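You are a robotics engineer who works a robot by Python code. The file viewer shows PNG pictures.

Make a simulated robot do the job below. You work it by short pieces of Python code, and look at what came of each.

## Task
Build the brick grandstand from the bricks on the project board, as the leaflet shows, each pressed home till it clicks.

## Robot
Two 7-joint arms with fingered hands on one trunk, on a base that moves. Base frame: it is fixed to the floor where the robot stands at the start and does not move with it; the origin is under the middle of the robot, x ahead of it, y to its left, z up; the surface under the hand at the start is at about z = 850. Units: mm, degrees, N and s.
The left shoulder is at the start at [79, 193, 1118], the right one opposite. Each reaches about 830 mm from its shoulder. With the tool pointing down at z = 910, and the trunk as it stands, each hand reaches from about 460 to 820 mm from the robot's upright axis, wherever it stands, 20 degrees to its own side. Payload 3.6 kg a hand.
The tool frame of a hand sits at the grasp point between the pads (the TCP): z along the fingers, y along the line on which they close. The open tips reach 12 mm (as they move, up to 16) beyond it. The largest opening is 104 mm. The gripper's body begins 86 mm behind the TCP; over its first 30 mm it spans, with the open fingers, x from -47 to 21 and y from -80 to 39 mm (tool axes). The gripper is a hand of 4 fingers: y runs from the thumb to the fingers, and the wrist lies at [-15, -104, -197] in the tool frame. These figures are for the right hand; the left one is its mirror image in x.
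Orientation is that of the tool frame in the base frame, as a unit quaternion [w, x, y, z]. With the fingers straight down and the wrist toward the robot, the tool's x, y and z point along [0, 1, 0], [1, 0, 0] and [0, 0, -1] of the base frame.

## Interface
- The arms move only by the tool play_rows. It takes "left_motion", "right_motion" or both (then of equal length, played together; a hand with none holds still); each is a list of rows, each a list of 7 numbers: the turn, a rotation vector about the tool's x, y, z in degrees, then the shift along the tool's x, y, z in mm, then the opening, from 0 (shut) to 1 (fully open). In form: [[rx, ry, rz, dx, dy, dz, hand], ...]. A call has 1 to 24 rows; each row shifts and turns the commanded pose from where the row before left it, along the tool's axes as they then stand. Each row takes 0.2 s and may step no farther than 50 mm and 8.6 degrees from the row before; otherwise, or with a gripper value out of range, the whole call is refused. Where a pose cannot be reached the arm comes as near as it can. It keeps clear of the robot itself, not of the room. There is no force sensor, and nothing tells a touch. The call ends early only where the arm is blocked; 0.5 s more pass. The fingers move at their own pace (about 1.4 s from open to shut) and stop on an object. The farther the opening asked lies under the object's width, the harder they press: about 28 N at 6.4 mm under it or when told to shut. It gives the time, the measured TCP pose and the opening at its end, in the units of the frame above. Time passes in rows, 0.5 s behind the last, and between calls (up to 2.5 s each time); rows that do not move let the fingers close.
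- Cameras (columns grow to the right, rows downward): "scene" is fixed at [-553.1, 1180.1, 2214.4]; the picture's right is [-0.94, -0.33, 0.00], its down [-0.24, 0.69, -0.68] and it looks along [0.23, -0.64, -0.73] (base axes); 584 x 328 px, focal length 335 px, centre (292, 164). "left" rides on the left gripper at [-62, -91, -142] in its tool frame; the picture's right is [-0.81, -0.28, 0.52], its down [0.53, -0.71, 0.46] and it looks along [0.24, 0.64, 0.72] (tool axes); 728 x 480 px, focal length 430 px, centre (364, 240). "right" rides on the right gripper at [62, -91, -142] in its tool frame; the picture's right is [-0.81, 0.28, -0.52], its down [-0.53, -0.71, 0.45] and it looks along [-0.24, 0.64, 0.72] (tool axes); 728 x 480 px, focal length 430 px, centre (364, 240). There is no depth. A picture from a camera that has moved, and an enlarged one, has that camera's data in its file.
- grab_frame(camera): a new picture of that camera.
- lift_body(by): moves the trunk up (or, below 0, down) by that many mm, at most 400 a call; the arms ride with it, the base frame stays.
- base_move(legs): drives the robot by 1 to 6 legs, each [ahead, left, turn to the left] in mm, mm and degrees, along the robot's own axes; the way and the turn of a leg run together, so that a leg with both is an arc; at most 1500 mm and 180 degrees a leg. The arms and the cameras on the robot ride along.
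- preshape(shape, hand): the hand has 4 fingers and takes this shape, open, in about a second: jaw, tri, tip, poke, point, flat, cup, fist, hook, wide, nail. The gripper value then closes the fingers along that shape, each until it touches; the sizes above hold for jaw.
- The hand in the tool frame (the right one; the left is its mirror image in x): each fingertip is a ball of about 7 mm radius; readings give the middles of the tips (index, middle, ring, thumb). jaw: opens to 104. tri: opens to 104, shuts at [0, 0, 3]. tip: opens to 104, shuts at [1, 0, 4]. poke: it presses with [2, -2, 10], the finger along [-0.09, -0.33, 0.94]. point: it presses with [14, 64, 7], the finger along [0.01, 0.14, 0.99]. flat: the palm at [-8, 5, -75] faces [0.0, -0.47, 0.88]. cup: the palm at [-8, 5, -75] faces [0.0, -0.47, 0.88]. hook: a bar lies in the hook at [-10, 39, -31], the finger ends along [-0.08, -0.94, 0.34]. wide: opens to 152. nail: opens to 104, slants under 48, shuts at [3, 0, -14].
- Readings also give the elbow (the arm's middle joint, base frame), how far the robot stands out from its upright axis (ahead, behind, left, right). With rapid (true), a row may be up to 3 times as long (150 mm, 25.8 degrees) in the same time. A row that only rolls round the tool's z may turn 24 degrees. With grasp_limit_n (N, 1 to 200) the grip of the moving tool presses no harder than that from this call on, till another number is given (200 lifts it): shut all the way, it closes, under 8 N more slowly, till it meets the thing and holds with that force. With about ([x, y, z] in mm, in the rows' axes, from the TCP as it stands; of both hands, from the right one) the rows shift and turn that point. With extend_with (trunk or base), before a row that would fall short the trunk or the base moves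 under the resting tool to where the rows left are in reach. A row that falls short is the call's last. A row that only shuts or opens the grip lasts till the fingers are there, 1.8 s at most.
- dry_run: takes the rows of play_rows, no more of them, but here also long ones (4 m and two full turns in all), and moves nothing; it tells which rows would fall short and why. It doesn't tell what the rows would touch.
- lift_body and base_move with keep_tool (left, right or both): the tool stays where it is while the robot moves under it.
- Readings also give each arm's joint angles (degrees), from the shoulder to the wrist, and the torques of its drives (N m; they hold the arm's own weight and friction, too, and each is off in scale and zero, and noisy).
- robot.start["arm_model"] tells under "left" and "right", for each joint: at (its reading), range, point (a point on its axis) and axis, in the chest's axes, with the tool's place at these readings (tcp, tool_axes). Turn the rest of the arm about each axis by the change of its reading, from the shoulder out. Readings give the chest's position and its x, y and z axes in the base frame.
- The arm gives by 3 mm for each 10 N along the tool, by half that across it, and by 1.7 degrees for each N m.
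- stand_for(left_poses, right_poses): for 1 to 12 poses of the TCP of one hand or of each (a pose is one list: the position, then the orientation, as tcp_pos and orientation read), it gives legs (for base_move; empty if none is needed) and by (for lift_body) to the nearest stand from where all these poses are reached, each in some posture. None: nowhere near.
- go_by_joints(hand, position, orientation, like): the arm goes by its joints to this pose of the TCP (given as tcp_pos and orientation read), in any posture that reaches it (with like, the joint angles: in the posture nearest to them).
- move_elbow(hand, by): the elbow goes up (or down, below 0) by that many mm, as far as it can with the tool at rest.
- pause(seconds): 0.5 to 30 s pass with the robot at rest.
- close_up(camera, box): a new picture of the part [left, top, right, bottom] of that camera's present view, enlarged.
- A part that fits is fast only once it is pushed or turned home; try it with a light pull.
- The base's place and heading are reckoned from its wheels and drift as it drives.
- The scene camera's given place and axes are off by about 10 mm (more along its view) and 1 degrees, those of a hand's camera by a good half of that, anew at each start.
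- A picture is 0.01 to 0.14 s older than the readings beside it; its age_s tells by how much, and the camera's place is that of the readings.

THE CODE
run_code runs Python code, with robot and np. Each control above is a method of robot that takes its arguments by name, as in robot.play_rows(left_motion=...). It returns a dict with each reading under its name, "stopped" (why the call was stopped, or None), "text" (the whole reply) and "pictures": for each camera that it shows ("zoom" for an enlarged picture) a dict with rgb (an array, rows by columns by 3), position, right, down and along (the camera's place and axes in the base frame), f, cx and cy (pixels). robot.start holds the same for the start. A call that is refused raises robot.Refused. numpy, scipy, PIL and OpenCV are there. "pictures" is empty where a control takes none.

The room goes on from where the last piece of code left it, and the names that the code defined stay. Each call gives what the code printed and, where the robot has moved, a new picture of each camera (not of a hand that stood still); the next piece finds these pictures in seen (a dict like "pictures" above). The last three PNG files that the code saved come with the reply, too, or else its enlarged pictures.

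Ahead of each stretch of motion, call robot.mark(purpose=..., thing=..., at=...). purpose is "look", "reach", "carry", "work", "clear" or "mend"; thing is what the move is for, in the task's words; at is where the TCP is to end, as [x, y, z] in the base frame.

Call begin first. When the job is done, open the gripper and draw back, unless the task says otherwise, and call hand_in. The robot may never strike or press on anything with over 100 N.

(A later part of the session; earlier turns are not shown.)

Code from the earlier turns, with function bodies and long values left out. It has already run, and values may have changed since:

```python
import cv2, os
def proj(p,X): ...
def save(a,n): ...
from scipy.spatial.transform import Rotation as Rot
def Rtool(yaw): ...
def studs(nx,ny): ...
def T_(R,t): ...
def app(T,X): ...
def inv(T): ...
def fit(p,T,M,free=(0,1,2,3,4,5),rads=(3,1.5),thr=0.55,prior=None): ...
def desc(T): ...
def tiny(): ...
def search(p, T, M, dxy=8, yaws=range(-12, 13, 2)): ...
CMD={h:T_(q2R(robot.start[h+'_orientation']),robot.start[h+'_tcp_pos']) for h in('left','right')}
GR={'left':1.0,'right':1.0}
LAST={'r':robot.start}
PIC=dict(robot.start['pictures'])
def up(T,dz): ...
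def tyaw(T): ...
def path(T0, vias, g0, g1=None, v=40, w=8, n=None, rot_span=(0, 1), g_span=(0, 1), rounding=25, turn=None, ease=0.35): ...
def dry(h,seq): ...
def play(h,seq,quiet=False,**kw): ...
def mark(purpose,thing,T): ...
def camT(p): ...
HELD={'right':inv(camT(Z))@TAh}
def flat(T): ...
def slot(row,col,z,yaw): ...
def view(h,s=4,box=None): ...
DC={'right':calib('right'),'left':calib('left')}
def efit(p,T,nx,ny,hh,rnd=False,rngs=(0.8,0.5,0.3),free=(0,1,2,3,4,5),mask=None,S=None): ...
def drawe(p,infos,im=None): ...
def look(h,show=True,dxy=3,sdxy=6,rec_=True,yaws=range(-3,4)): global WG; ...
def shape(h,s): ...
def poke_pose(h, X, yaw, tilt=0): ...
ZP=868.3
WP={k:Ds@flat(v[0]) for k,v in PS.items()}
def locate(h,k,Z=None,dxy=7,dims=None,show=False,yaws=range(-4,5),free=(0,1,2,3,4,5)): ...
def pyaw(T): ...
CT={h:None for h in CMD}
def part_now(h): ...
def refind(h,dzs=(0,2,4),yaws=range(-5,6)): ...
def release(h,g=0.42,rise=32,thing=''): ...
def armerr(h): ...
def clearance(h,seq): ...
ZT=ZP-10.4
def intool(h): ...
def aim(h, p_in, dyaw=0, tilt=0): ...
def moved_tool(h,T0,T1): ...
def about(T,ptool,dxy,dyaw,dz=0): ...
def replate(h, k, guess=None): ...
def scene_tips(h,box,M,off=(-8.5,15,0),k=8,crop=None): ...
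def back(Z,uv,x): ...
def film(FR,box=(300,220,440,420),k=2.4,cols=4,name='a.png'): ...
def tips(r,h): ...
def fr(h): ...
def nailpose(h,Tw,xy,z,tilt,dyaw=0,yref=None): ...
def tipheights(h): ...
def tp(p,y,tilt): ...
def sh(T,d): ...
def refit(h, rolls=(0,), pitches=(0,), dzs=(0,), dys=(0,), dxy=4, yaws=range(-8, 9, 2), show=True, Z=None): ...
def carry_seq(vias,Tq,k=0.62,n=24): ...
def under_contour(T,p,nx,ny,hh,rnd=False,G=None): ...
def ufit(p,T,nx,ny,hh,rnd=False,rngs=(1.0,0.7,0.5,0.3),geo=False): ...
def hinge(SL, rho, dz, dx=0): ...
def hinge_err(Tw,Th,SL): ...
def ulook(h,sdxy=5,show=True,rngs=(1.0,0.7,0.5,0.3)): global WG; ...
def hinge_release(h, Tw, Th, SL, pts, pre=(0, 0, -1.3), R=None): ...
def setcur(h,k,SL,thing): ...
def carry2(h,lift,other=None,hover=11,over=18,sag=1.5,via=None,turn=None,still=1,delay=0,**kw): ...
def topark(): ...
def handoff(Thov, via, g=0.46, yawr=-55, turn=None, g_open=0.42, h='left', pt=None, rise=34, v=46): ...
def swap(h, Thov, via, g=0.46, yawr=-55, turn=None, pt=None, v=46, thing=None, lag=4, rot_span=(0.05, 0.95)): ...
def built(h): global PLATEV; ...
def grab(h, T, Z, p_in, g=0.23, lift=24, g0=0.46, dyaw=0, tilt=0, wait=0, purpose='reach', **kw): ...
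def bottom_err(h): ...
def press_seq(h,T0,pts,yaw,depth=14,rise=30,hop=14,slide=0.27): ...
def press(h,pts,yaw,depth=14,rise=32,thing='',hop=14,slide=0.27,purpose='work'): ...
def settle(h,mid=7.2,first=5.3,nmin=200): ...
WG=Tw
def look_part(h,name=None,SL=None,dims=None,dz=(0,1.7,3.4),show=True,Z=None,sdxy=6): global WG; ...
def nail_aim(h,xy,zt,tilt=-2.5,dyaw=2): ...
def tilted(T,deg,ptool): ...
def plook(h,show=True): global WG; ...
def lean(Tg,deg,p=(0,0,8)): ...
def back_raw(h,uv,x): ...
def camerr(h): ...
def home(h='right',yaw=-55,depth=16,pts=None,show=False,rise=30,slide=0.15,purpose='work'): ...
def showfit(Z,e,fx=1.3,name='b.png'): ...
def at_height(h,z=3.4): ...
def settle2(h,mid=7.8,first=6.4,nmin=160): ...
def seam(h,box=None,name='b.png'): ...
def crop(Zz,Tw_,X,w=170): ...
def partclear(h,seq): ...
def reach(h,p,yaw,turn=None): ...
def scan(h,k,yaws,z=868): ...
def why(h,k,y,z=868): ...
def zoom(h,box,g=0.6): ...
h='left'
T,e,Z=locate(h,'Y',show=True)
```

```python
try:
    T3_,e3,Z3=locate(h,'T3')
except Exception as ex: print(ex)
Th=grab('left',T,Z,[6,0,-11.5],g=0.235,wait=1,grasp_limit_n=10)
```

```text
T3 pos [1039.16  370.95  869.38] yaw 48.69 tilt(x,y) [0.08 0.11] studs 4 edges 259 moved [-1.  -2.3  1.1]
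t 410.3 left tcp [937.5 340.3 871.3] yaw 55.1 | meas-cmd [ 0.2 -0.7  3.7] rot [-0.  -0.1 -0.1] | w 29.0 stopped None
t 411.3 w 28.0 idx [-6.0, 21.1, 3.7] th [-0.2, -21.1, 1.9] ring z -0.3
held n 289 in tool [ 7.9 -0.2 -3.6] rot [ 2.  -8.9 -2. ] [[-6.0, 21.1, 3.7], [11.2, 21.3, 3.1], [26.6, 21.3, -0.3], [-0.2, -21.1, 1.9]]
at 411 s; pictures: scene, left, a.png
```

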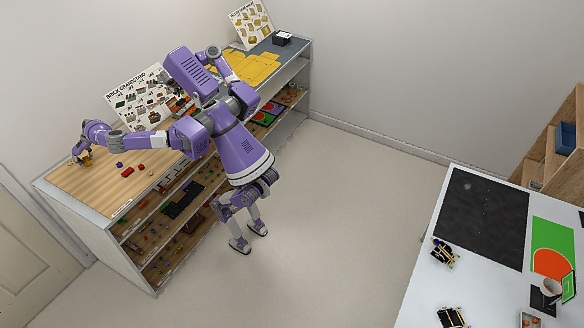

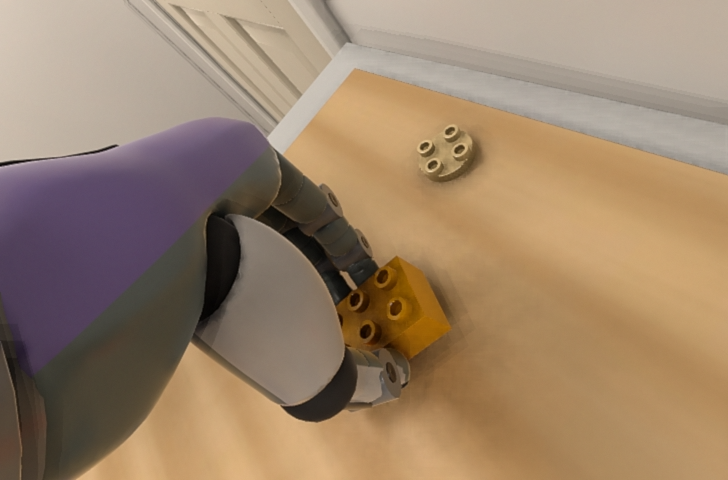

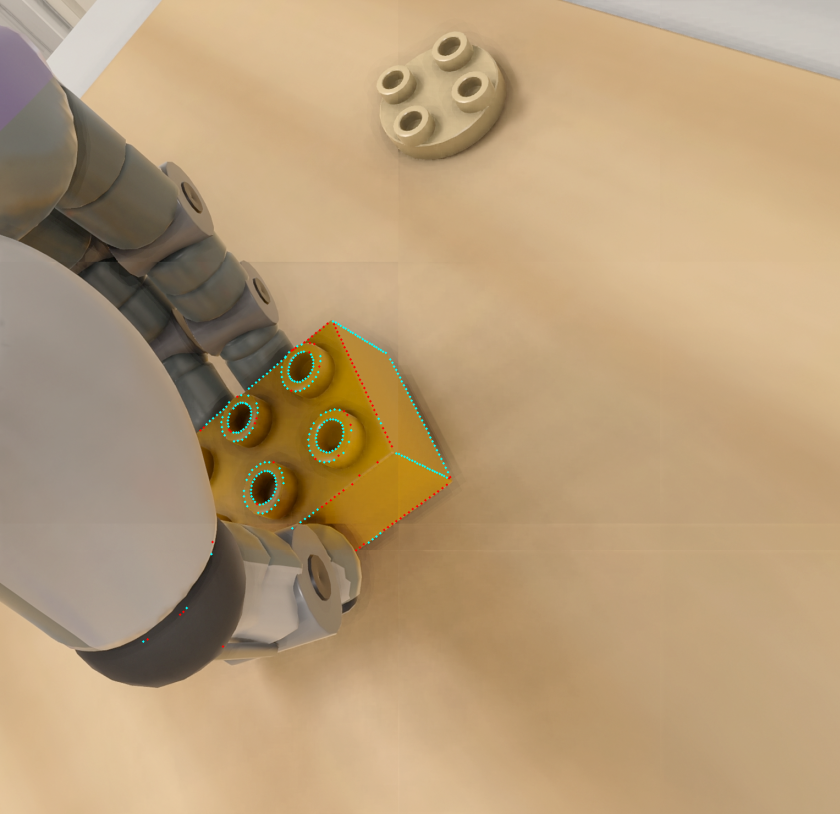

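```python
T0=CMD[h]; Tn=part_now(h); Tm=camT(view(h,1,[246,110,628,480]))@HELD[h]
low=min(app(Tm,[a,b,-23.2])[2] for a in(-16,16) for b in(-32,32)); print('centre',Tm[:3,3].round(1),'lowest corner above board',round(low-ZT,1),armerr(h).round(1))
dz=Tm[2,3]-881.9
T1=up(T0,-dz); mark('mend','yellow 2x4 brick',T1)
r=play(h,path(T0,[T1],GR[h],n=3)+[(T1,0.42)]); print(tips(r,h))
HELD[h]=inv(CT[h]@DC[h])@T_(intool(h)[:3,:3],intool(h)[:3,3]); Tf=flat(camT(view(h,1,[246,110,628,480]))@HELD[h]); 
Z=view(h,4,[246,110,628,480]); T,s=search(Z,Tf,studs(2,4),7,range(-6,7)); T,o,rr=fit(Z,T,studs(2,4),thr=0.55,rads=(2.5,1.5),free=(0,1,5)); T,e=efit(Z,T,2,4,19.2,False,rngs=(1.2,0.8,0.45,0.3)); print(desc(T),e['n'])
HELD[h]=inv(camT(Z))@T; print(intool(h)[:3,3].round(1)); save(cv2.resize(drawe(Z,[e]),None,fx=0.5,fy=0.5,interpolation=cv2.INTER_AREA),'a.png')
```

```text
centre [931.2 343.9 898.3] lowest corner above board 12.0 [ 0.6 -1.   2.4]
t 413.0 left tcp [938.2 341.7 876.9] yaw 55.1 | meas-cmd [0.9 0.7 1.7] rot [-0.1  0.  -0.1] | w 42.1 stopped None
t 413.0 w 42.1 idx [-6.3, 28.3, 4.2] th [-0.4, -29.1, 3.3] ring z -0.4
pos [933.19 345.41 881.96] yaw 55.61 tilt(x,y) [ 0.02 -0.11] 348
[ 6.4 -0.  -3.4]
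at 413 s; pictures: scene, left, a.png
```

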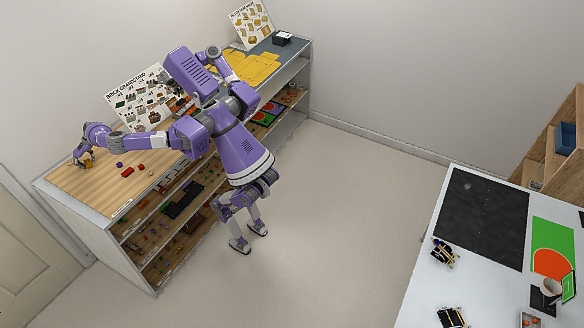

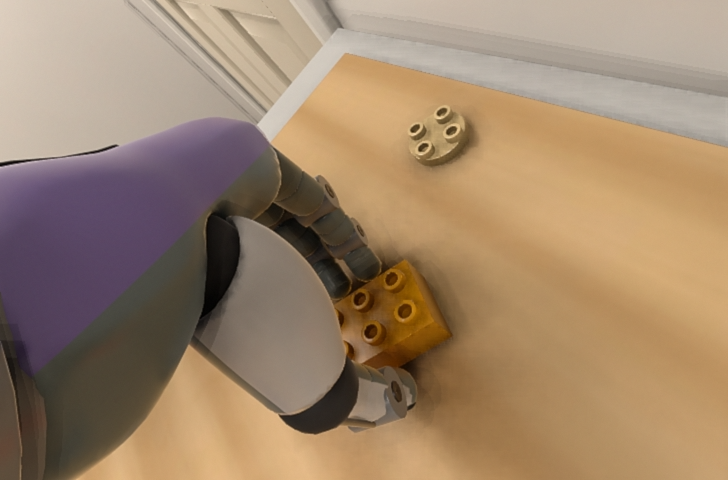

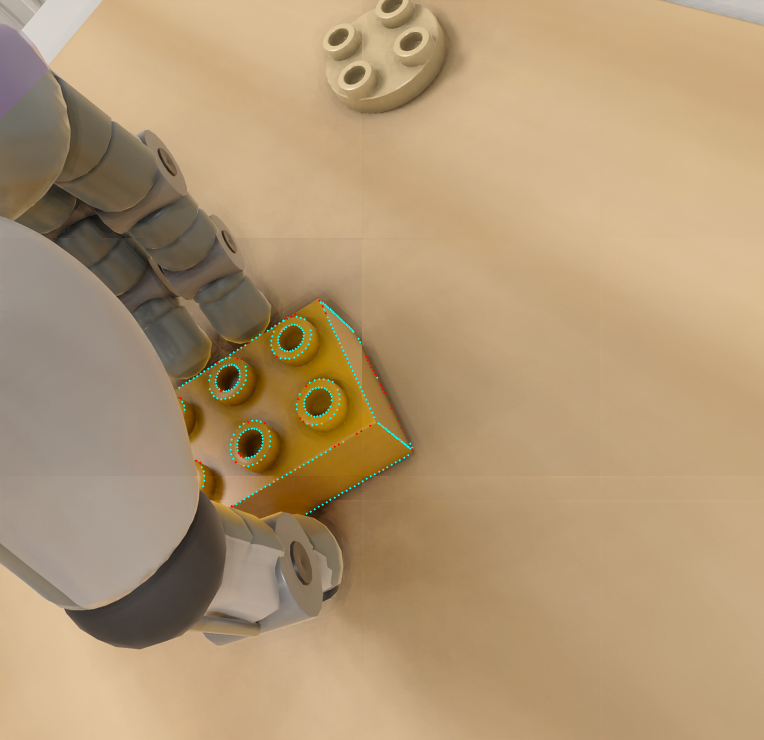

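```python
T0=CMD[h]; Tg=aim(h,[5,0,-13.5]); mark('mend','yellow 2x4 brick',Tg)
r=play(h,path(T0,[Tg],0.42,n=2)+[(Tg,0.42),(Tg,0.235),(Tg,0.235),(Tg,0.235)],grasp_limit_n=10); print(tips(r,h))
moved_tool(h,T0,Tg); refind(h,dzs=(0,2)); tiny()
```

```text
t 414.9 left tcp [936.6 342.2 870. ] yaw 55.6 | meas-cmd [0.5 0.4 4.9] rot [-0.1 -0.1 -0.2] | w 31.0 stopped None
t 414.9 w 31.0 idx [-5.2, 20.6, 3.8] th [0.4, -21.5, 2.5] ring z -0.2
refind n 338 d [-1.24  0.6  -3.75] rot [0.2  0.03 3.59] in tool [ 5.6 -1.2 -9.7]
at 415 s; pictures: scene, left, _.png
```

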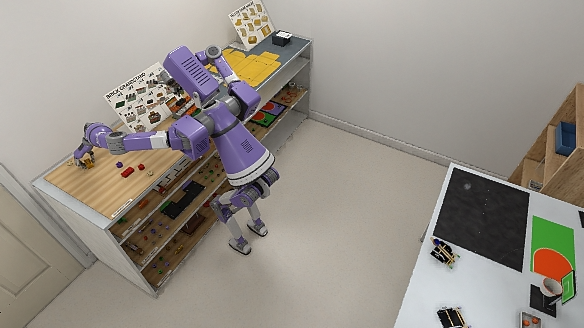

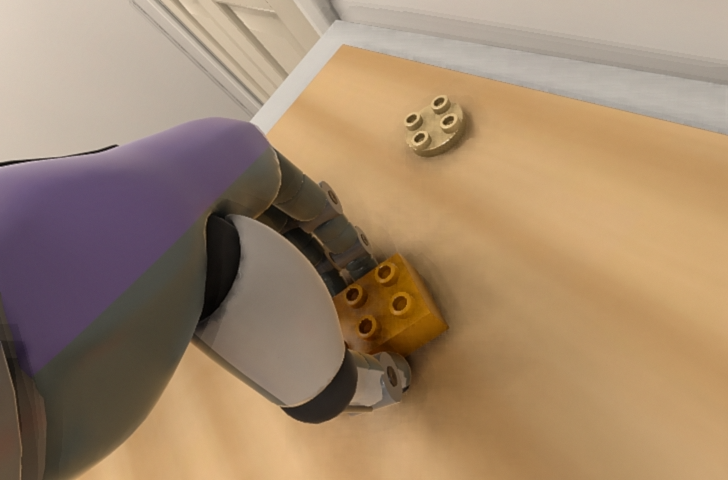

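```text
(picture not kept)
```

```python
T0=CMD[h]; mark('carry','yellow 2x4 brick',up(T0,26))
r=play(h,[(up(T0,z),0.235) for z in (3,6,11,18,26)],quiet=True); print(tips(r,h),r['left_fingertips']); refind(h,dzs=(0,2,5)); tiny()
```

```text
t 416.3 w 30.0 idx [-5.2, 20.6, 3.8] th [0.0, -21.7, 1.7] ring z -0.2 [[-5.2, 20.6, 3.8], [11.4, 20.6, 2.8], [28.1, 19.0, -0.2], [0.0, -21.7, 1.7]]
refind n 332 d [ 0.08 -0.38  0.5 ] rot [0.59 0.62 0.59] in tool [  5.2  -1.1 -10.2]
at 416 s; pictures: scene, left, _.png
```

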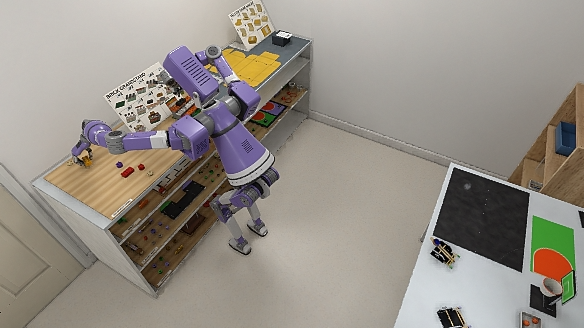

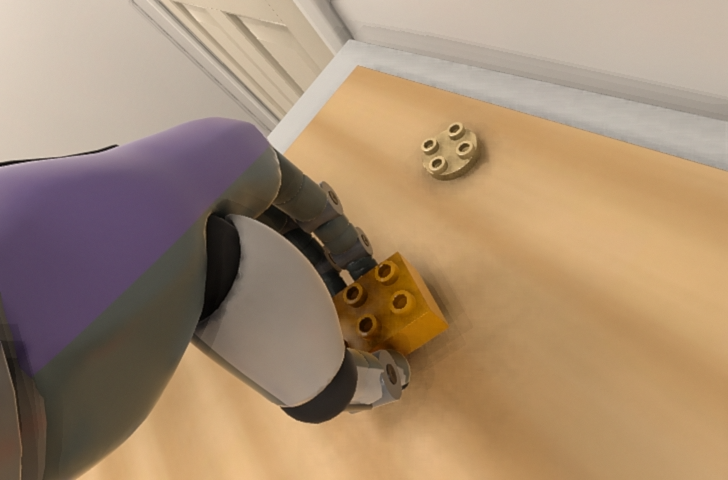

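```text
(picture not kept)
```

```python
r=carry2('left',60,other=topark(),via=[[820,240],[705,30]],w=8.4)
if r is not None:
    refind('left'); look('left',dxy=0); print(bottom_err('left').round(2),LAST['r']['left_fingertips'])
```

```text
21 rows, goal [ 680.7 -233.2  960.5] yaw -11.2 leaflet 59 wall 97
t 421.0 left tcp [ 678.6 -231.8  974.1] yaw -11.1 | meas-cmd [-2.1  1.4  1.1] rot [-0.   0.3  0. ] | w 27.7 stopped None
t 421.0 right tcp [ 592.7 -409.1  961.1] yaw -55.2 | meas-cmd [2.7 0.9 1.1] rot [-0.   0.1 -0.2] | w 0.0 stopped None
refind n 313 d [ 0.04 -0.27 -0.59] rot [-0.42 -0.94 -0.65] in tool [ 5.  -1.1 -9.7]
plate pos [ 650.2  -224.75  869.08] yaw -6.92 tilt(x,y) [-0.16  0.05] 32 0.32 | held n 318 slip d [-0. -0. -0.] rot [0.01 0.02 0.01]
   ERR d [-1.28  2.57 13.46] rot [-0.44 -0.52 -0.83] | torq [14.75, 2.22, 5.77, -2.24, -0.6, 0.07, -0.06]
[-1.06  2.39 13.46] [[-5.2, 20.6, 3.8], [11.2, 20.2, 4.5], [26.7, 19.2, 0.0], [0.2, -21.0, 3.1]]
at 421 s; pictures: scene, right, left, a.png
```

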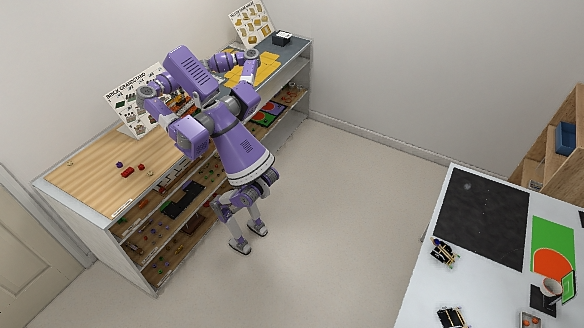

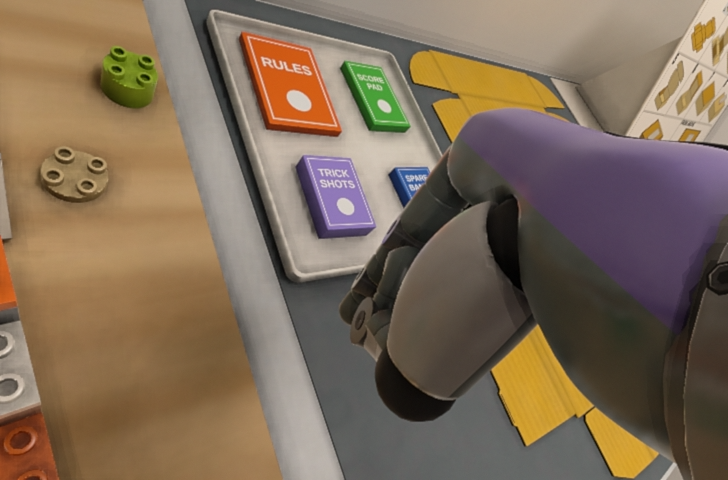

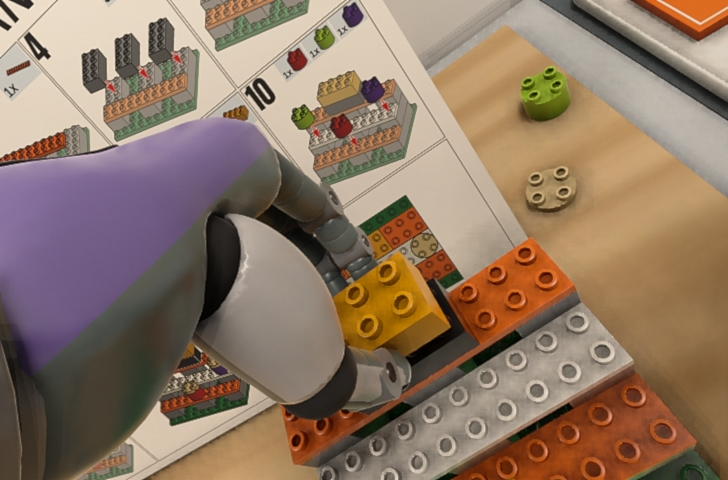

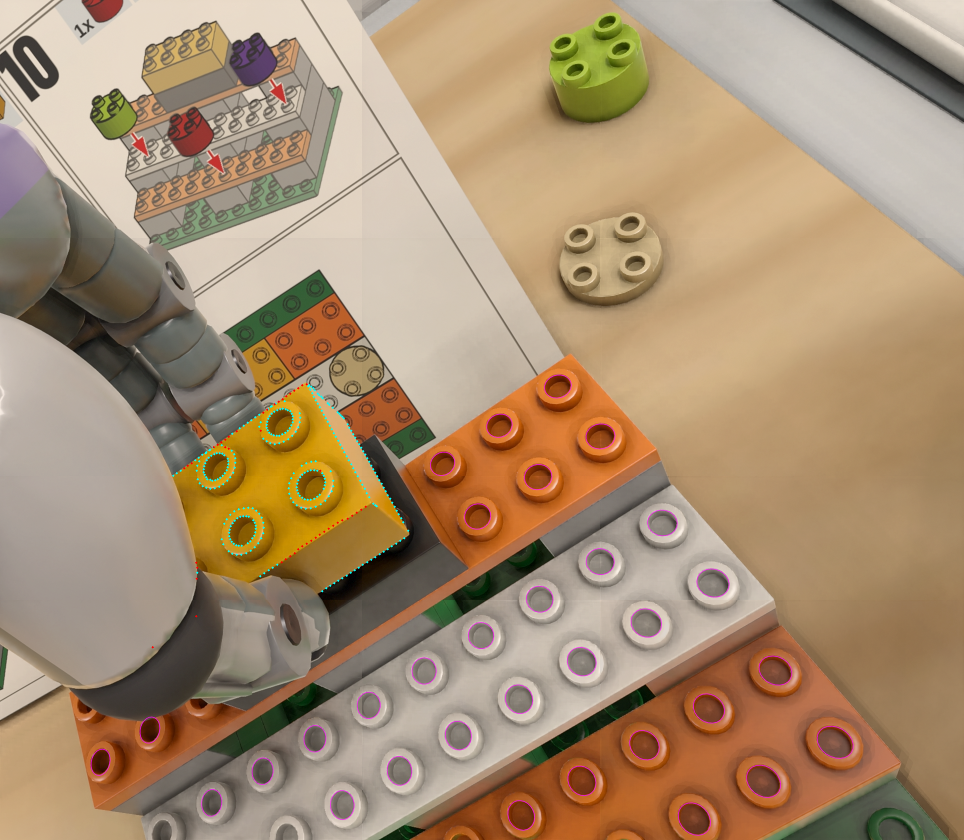

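```python
a=zoom('left',[395,310,516,390],0.5); b=zoom('left',[490,265,611,345]); save(np.hstack([a,b]),'b.png')
print(settle2('left',mid=6.5,first=5.2,nmin=200))
```

```text
arm err [-1.   1.8  1.7] k 0
t 421.9 left tcp [ 679.4 -234.7  969.5] yaw -11.0 | meas-cmd [-2.3  1.2  3.5] rot [-0.3 -0.2 -0.6] | w 27.7 stopped None
plate pos [ 649.79 -225.79  868.41] yaw -6.85 tilt(x,y) [-0.09 -0.12] 32 0.15 | held n 318 slip d [-0.01 -0.   -0.  ] rot [-0.01  0.04  0.05]
   ERR d [ 0.51 -0.51  8.52] rot [-0.36 -0.64 -0.55] | torq [14.67, 2.03, 5.3, -3.21, -0.55, -0.25, 0.11]
[ 0.76 -0.66  8.52]
t 423.0 left tcp [ 679.6 -234.5  962.9] yaw -10.2 | meas-cmd [-1.6  0.7  3.6] rot [-0.3 -0.4 -0.5] | w 27.8 stopped None
plate pos [ 648.55 -226.4   868.02] yaw -6.62 tilt(x,y) [0.   0.07] 32 0.17 | held n 310 slip d [-0.01 -0.04  0.39] rot [-0.24  0.19  0.09]
   ERR d [-0.03  0.06  3.61] rot [-0.22  0.04 -0.02] | torq [13.24, 2.43, 4.52, -2.3, -0.35, -0.14, 0.1]
[-0.05 -0.03  3.61]
at 3.4 n 314 d [0.1  0.11 3.4 ] rot [-0.29  0.07 -0.05] bottom [ 0.07 -0.01  3.4 ]
at 4.0 n 308 d [-0.3  -0.05  4.  ] rot [-0.12  0.28  0.03] bottom [-0.41 -0.1   4.  ]
True
at 423 s; pictures: scene, left, b.png, _.png, a.png
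```

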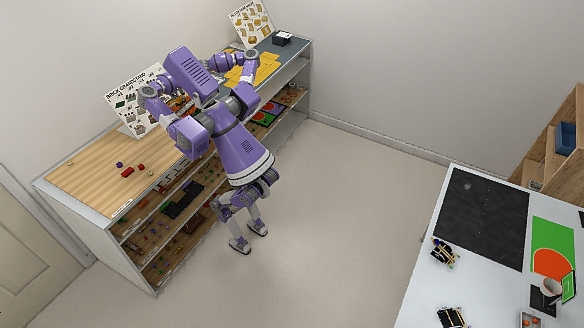

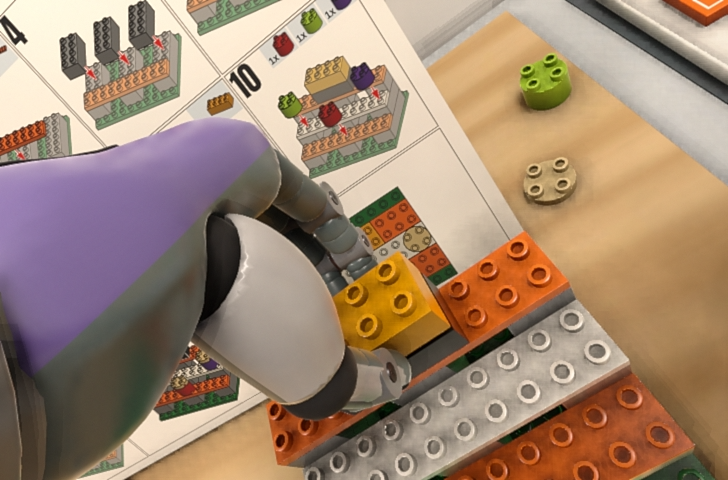

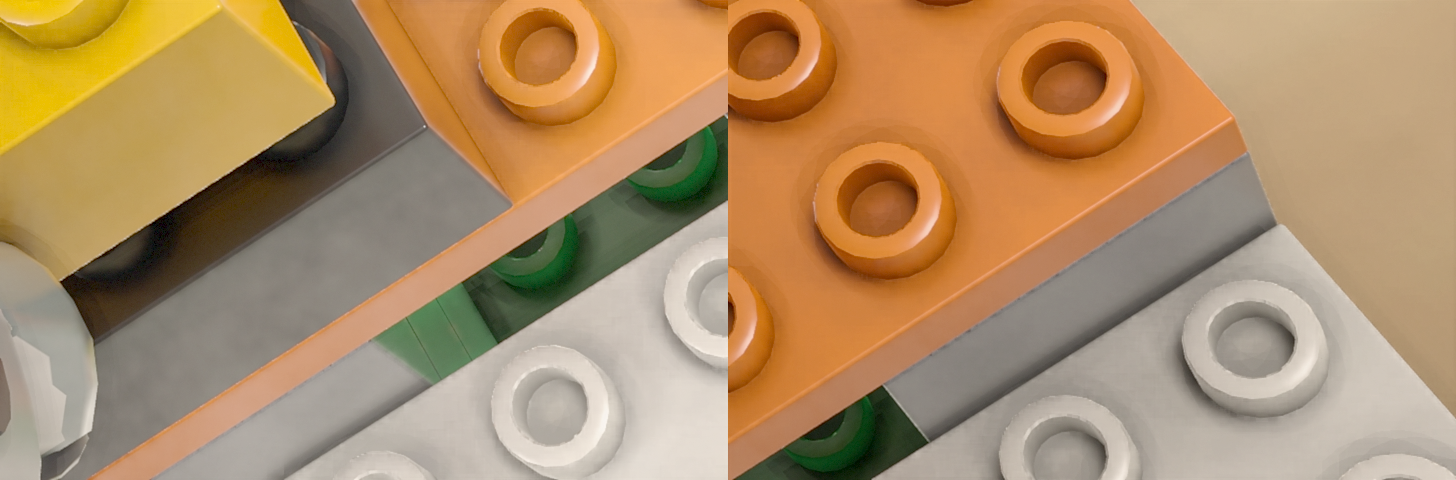

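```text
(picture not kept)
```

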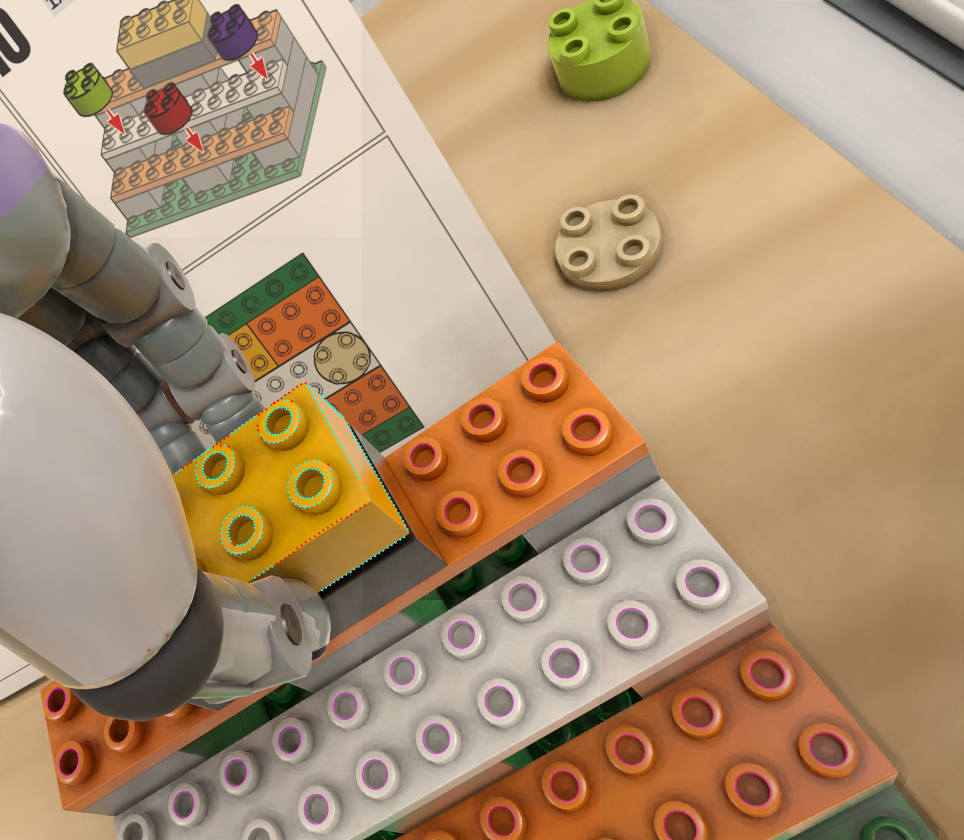

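```python
print({k:(WP[k][:3,3].round(0).tolist(),round(pyaw(WP[k]),1)) for k in WP})
def leanR(yaw,a): return Rtool(yaw)@Rot.from_euler('y',a,degrees=True).as_matrix()
for y in (-45,-41,-36,-26):
    for a in (0,10,-10,-15,15):
        Tt=T_(leanR(y,a),np.array([804,-409,871.])); print(y,a,clearance('right',[(Tt,0)]),end=' | ')
    print()
```

```text
{'B': ([599.0, -356.0, 881.0], np.float64(80.7)), 'C': ([620.0, 464.0, 881.0], np.float64(106.5)), 'A': ([532.0, -130.0, 881.0], np.float64(-20.1)), 'O1': ([910.0, 523.0, 869.0], np.float64(-0.9)), 'O2': ([931.0, 163.0, 869.0], np.float64(-8.9)), 'D': ([451.0, -213.0, 881.0], np.float64(35.0)), 'E': ([848.0, 359.0, 881.0], np.float64(47.8)), 'F': ([845.0, 198.0, 881.0], np.float64(98.6)), 'H': ([743.0, 491.0, 881.0], np.float64(-12.2)), 'I': ([990.0, 276.0, 880.0], np.float64(3.3)), 'K': ([445.0, -303.0, 881.0], np.float64(15.5)), 'Y': ([934.0, 341.0, 881.0], np.float64(54.5)), 'Rr': ([640.0, 273.0, 879.0], np.float64(-13.7)), 'Gr': ([804.0, -409.0, 880.0], np.float64(-25.8)), 'Pr': ([765.0, 300.0, 881.0], np.float64(-3.9)), 'T1': ([569.0, 297.0, 868.0], np.float64(-2.3)), 'T2': ([741.0, -356.0, 868.0], np.float64(52.6)), 'T3': ([1040.0, 373.0, 868.0], np.float64(48.9)), 'red': ([688.0, 331.0, 881.0], np.float64(-11.8)), 'W': ([727.0, 56.0, 868.0], np.float64(-2.7)), 'G': ([616.0, -75.0, 881.0], np.float64(-38.7))}
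-45 0 leaflet -11 wall 82 | -45 10 leaflet 5 wall 86 | -45 -10 leaflet -27 wall 78 | -45 -15 leaflet -25 wall 75 | -45 15 leaflet 13 wall 88 | 
-41 0 leaflet -5 wall 80 | -41 10 leaflet 10 wall 84 | -41 -10 leaflet -21 wall 76 | -41 -15 leaflet -28 wall 74 | -41 15 leaflet 17 wall 86 | 
-36 0 leaflet 2 wall 78 | -36 10 leaflet 15 wall 81 | -36 -10 leaflet -13 wall 75 | -36 -15 leaflet -21 wall 73 | -36 15 leaflet 23 wall 83 | 
-26 0 leaflet 16 wall 75 | -26 10 leaflet 26 wall 77 | -26 -10 leaflet 4 wall 73 | -26 -15 leaflet -7 wall 72 | -26 15 leaflet 34 wall 78 |
at 423 s; pictures: none, as the robot has not moved
```

```python
release('left',g=0.42,thing='yellow 2x4 brick')
R=Rtool(-108); Thov=T_(R,np.array([640.2,273,917.0]))
r=swap('left',Thov,[[660,20,990],[645,220,950]],thing='red round brick',lag=5,yawr=-70,turn=-108-tyaw(CMD['left']))
if r is not None: Tw,T=look_part('right',show=True)
```

```text
14 14 leaflet 72 wall 230 | leaflet 98 wall 254
t 428.2 left tcp [637.3 274.5 918.9] yaw -108.4 | meas-cmd [-2.9  1.5  1.9] rot [-0.2  0.1 -0.4] | w 47.8 stopped None
t 428.2 right tcp [ 680.  -228.1 1008.6] yaw -69.9 | meas-cmd [ 2.9 -1.1  1.6] rot [-0.2  0.2  0.1] | w 0.0 stopped None
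plate pos [ 647.68 -223.88  867.74] yaw -6.65 tilt(x,y) [0.02 0.11] 31 0.24 | part n 456  ERR d [0.02 0.26 4.02] rot [ 0.17 -0.4  -0.09]
at 428 s; pictures: scene, right, left, a.png
```

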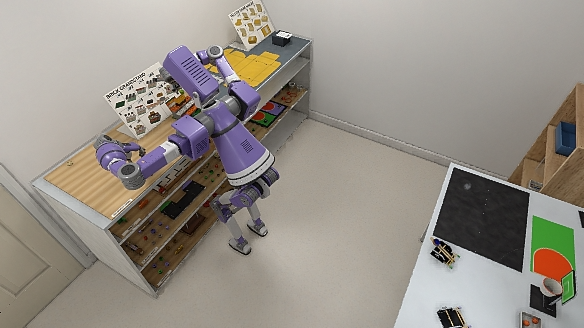

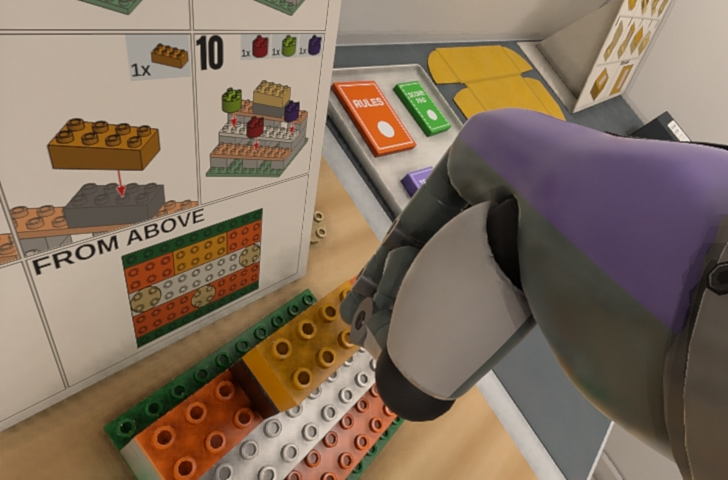

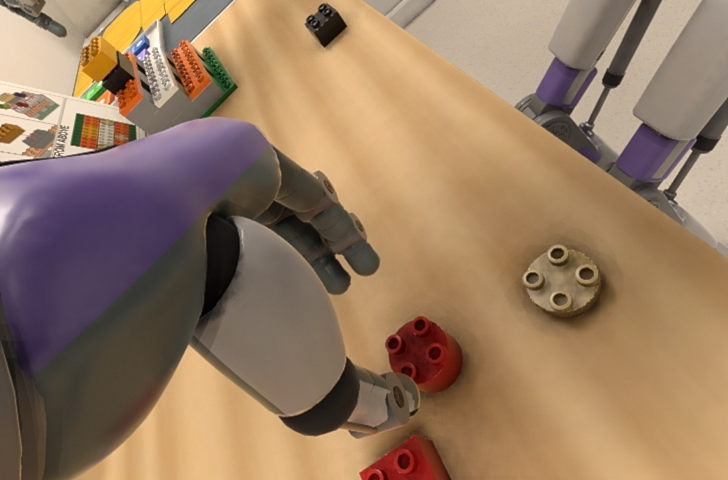

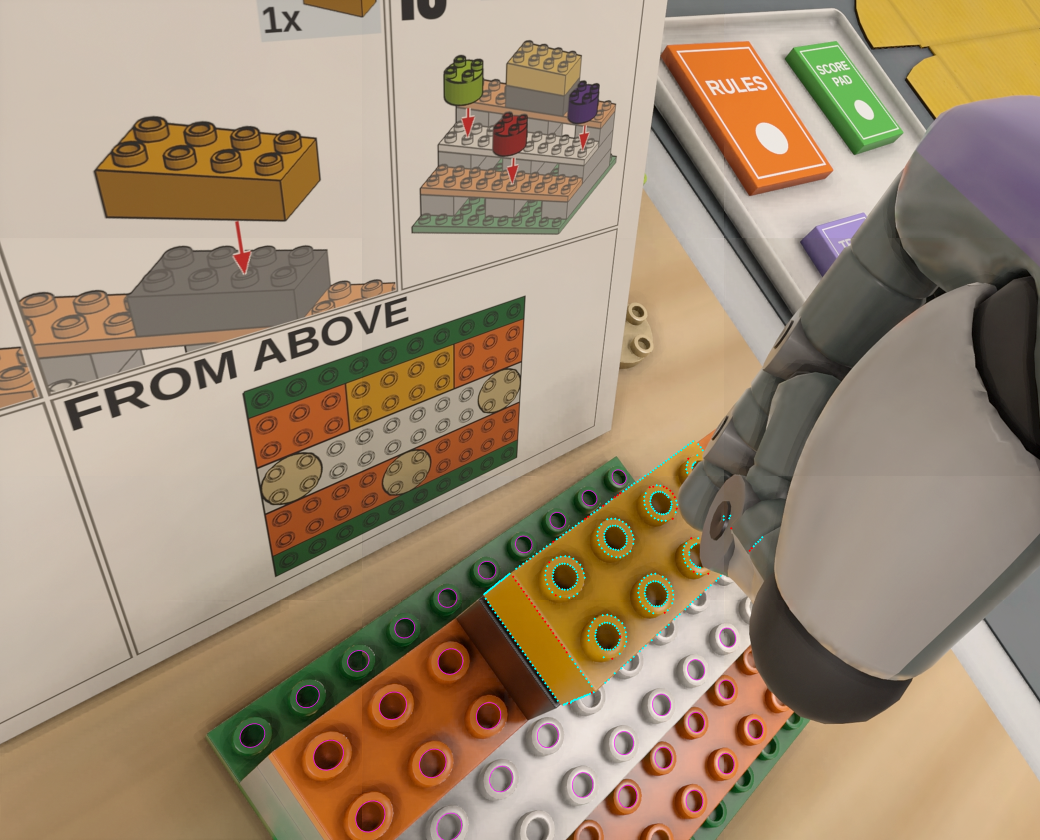

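```python
ok=home('right',yaw=-70,depth=18,slide=0.05,pts=[[29.8,0.3,102.4]],show=True)
```

```text
t 430.3 right tcp [ 677.2 -227.5  977.6] yaw -70.2 | meas-cmd [ 3.4 -2.3 18.9] rot [-0.3 -1.1 -0.2] | w 0.0 stopped None
F [ 3.8 -4.9 29. ] [3.0, -3.1, 1.9]
plate pos [ 647.25 -224.11  868.56] yaw -6.86 tilt(x,y) [0.05 0.08] 34 0.19 | part n 477  ERR d [0.05 0.21 0.36] rot [ 0.14 -0.2  -0.06]
NOT seated
at 431 s; pictures: scene, right, a.png
```

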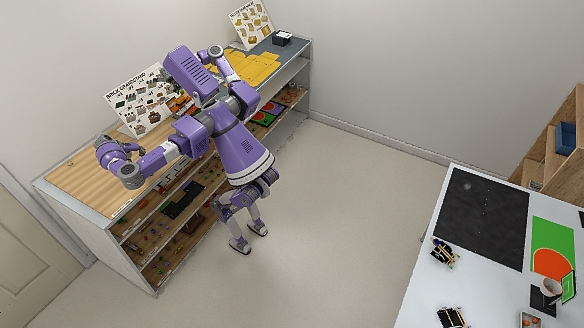

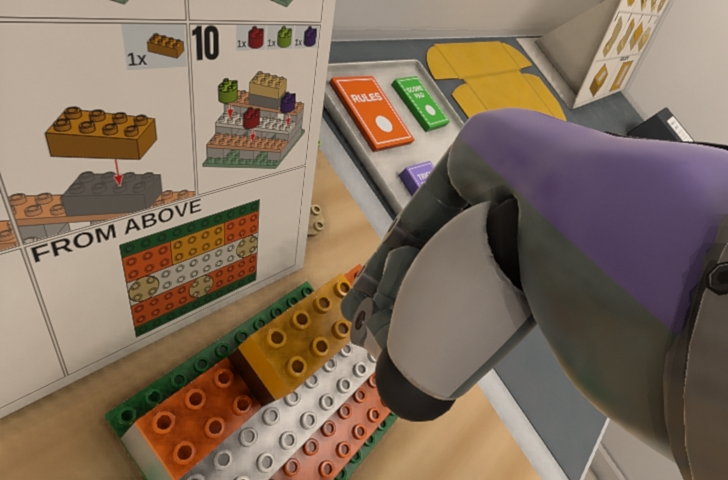

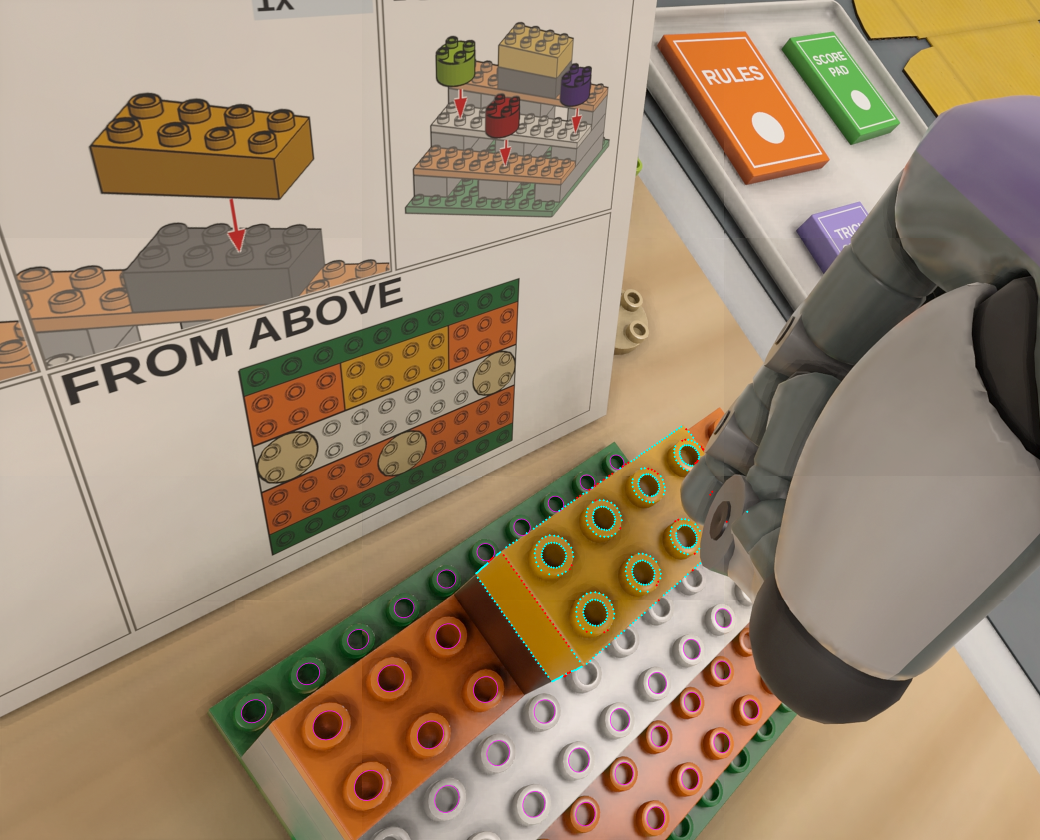

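```python
a=zoom('right',[215,330,336,410],0.6); b=zoom('left',[70,30,240,142],0.7); save(np.hstack([a,b]),'b.png')
```

```text
at 431 s; pictures: b.png
```

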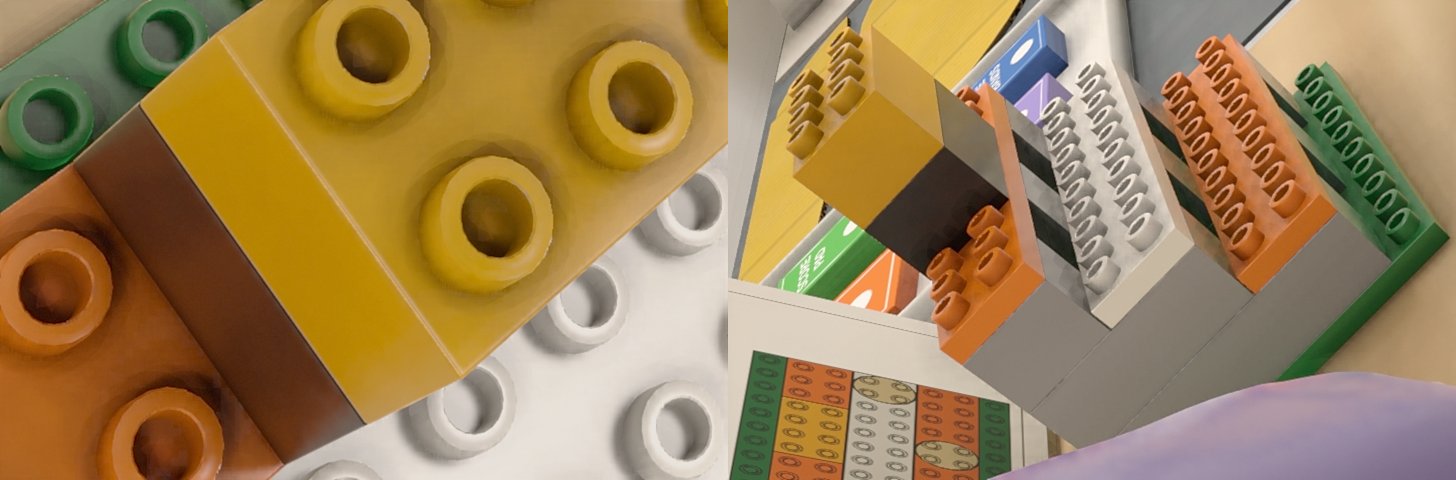

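```python
built('right')
r=robot.grab_frame(camera='left'); p=r['pictures']['left']
r=robot.close_up(camera='left',box=[0,0,140,92]); z=r['pictures']['zoom']; C_=camT(z)@DC['left']; z=dict(z); z['position']=C_[:3,3]; z['right'],z['down'],z['along']=C_[:3,:3].T
im=np.clip(255*(z['rgb']/255.)**0.7,0,255).astype(np.uint8).copy()
Tr=camT(PIC['right'])@inv(CT['right'])
for t_ in LAST['r']['right_fingertips']:
    u=proj(z,app(Tr,np.array([t_])))[0]; cv2.circle(im,(int(u[0]),int(u[1])),4,(255,0,0),-1)
save(im,'b.png'); print(LAST['r']['right_fingertips'])
```

```text
[[1.6, 2.0, 3.8], [-8.7, -4.3, -47.6], [-25.8, -7.4, -54.9], [6.2, -2.7, -41.1]]
at 431 s; pictures: b.png
```

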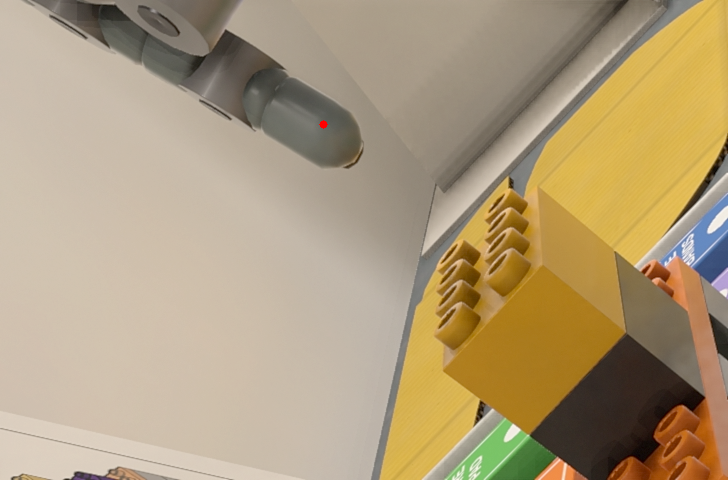

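```python
h='right'; setcur(h,'O2',slot(5.5,4.5,64.0,0),'orange 2x10 plate'); W=flat(WG); W[2,3]=ZP
X=np.array([31,-64,64.]); Tp=poke_pose(h,app(W,X)+[0,0,2.85],-27); Ta=up(Tp,34)
seq=path(CMD[h],[up(Tp,62)[:3,3],Ta],1.0,v=30,w=8.5,rot_span=(0,0.75),rounding=20); print(len(seq),clearance(h,seq),[(s[0][:3,3].round(0).tolist(),round(tyaw(s[0]))) for s in seq])
t=dry(h,seq)['text']
if t.startswith('every'):
    mark('reach','orange 2x10 plate',Tp); play(h,seq); look_part(h,dz=(0,0.6),show=True)
```

```text
7 leaflet 64 wall 233 [([672.0, -234.0, 1006.0], -62), ([671.0, -249.0, 1005.0], -54), ([669.0, -264.0, 1003.0], -45), ([667.0, -279.0, 1001.0], -37), ([666.0, -290.0, 992.0], -29), ([666.0, -291.0, 980.0], -27), ([666.0, -291.0, 973.0], -27)]
t 433.2 right tcp [ 667.6 -292.3  976.3] yaw -26.9 | meas-cmd [ 1.7 -1.   3.6] rot [-0.1  0.2  0.1] | w 0.0 stopped None
plate pos [ 648.24 -224.69  868.88] yaw -6.84 tilt(x,y) [0.05 0.2 ] 41 0.18 | part n 664  ERR d [ 0.06 -0.04  0.05] rot [0.06 0.28 0.03]
at 433 s; pictures: scene, right, a.png
```

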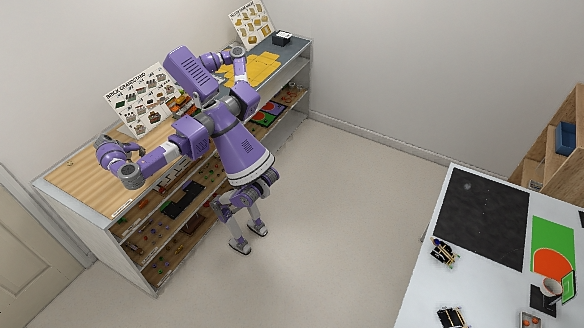

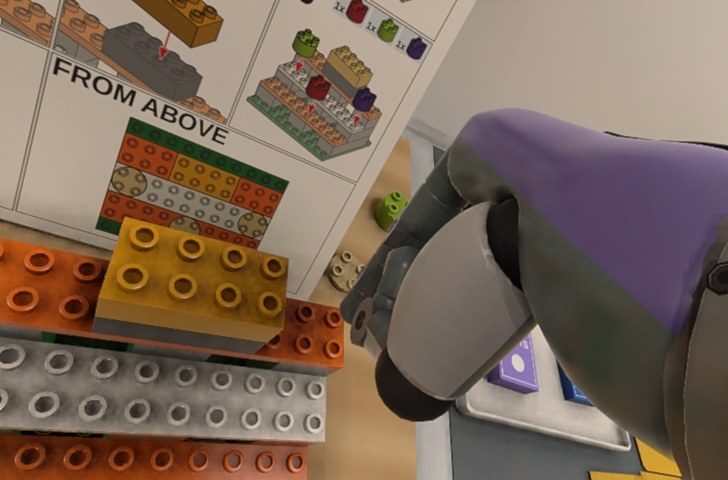

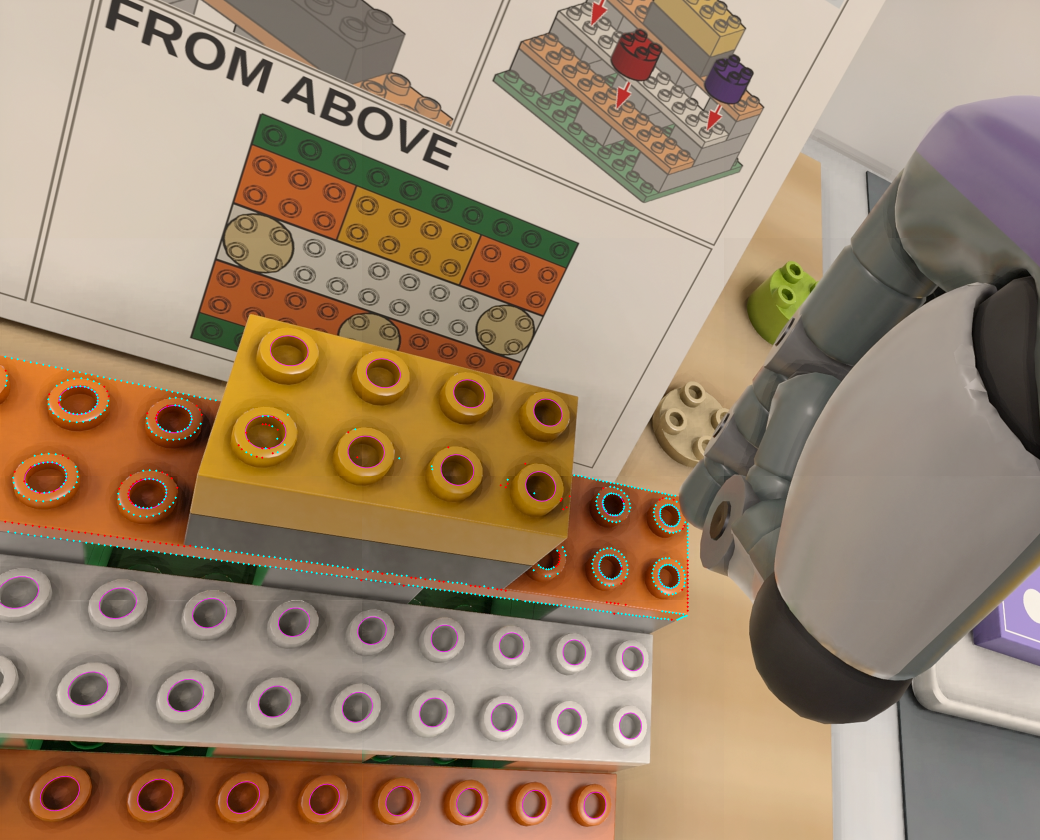

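```python
a=zoom('right',[250,330,371,410],0.6); b=zoom('right',[110,310,231,390],0.6); save(np.hstack([b,a]),'b.png')
```

```text
at 433 s; pictures: b.png
```

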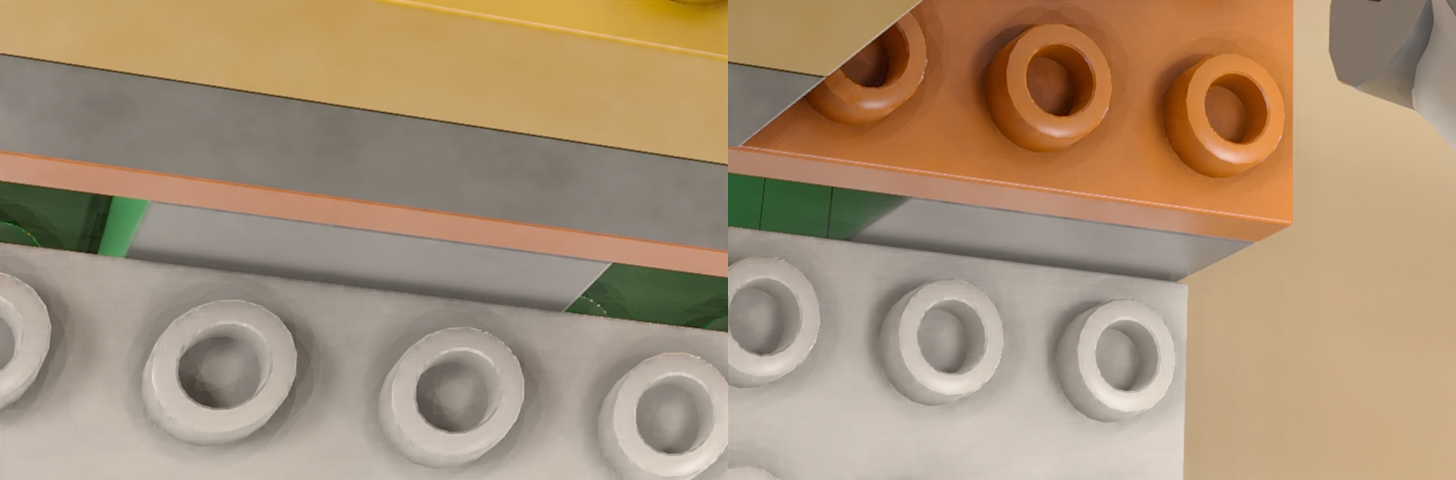

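```python
ok=home('right',yaw=-27,depth=16,slide=0.05,pts=[[30.3,-63.5,64]],show=False)
a=zoom('right',[250,330,371,410],0.6); save(a,'b.png')
```

```text
t 435.2 right tcp [ 668.3 -295.1  937.9] yaw -27.2 | meas-cmd [ 1.8 -3.6 17.7] rot [-0.3 -1.1 -0.2] | w 0.0 stopped None
F [ 0.2 -7.9 28. ] [3.5, -3.4, 2.8]
plate pos [ 648.9  -222.5   868.48] yaw -6.77 tilt(x,y) [0.09 0.11] 39 0.16 | part n 635  ERR d [ 0.09 -0.02 -0.05] rot [0.1  0.35 0.02]
seated
at 436 s; pictures: scene, right, _.png, b.png
```

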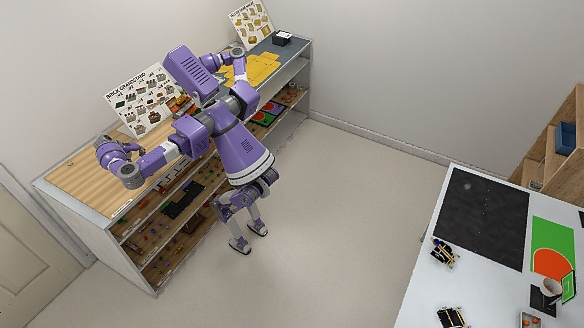

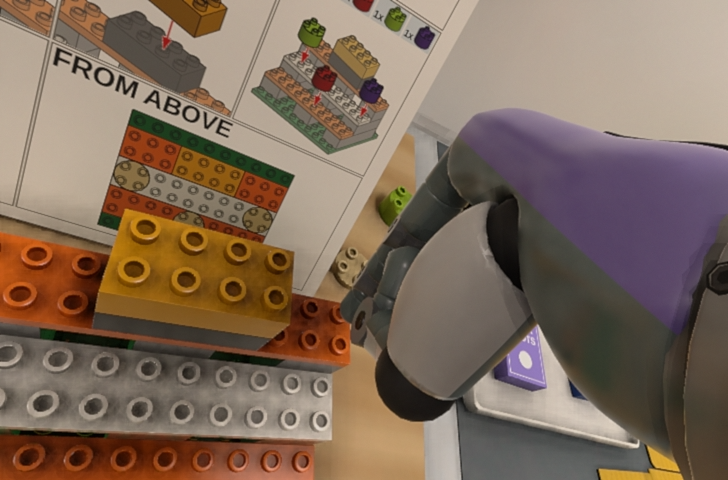

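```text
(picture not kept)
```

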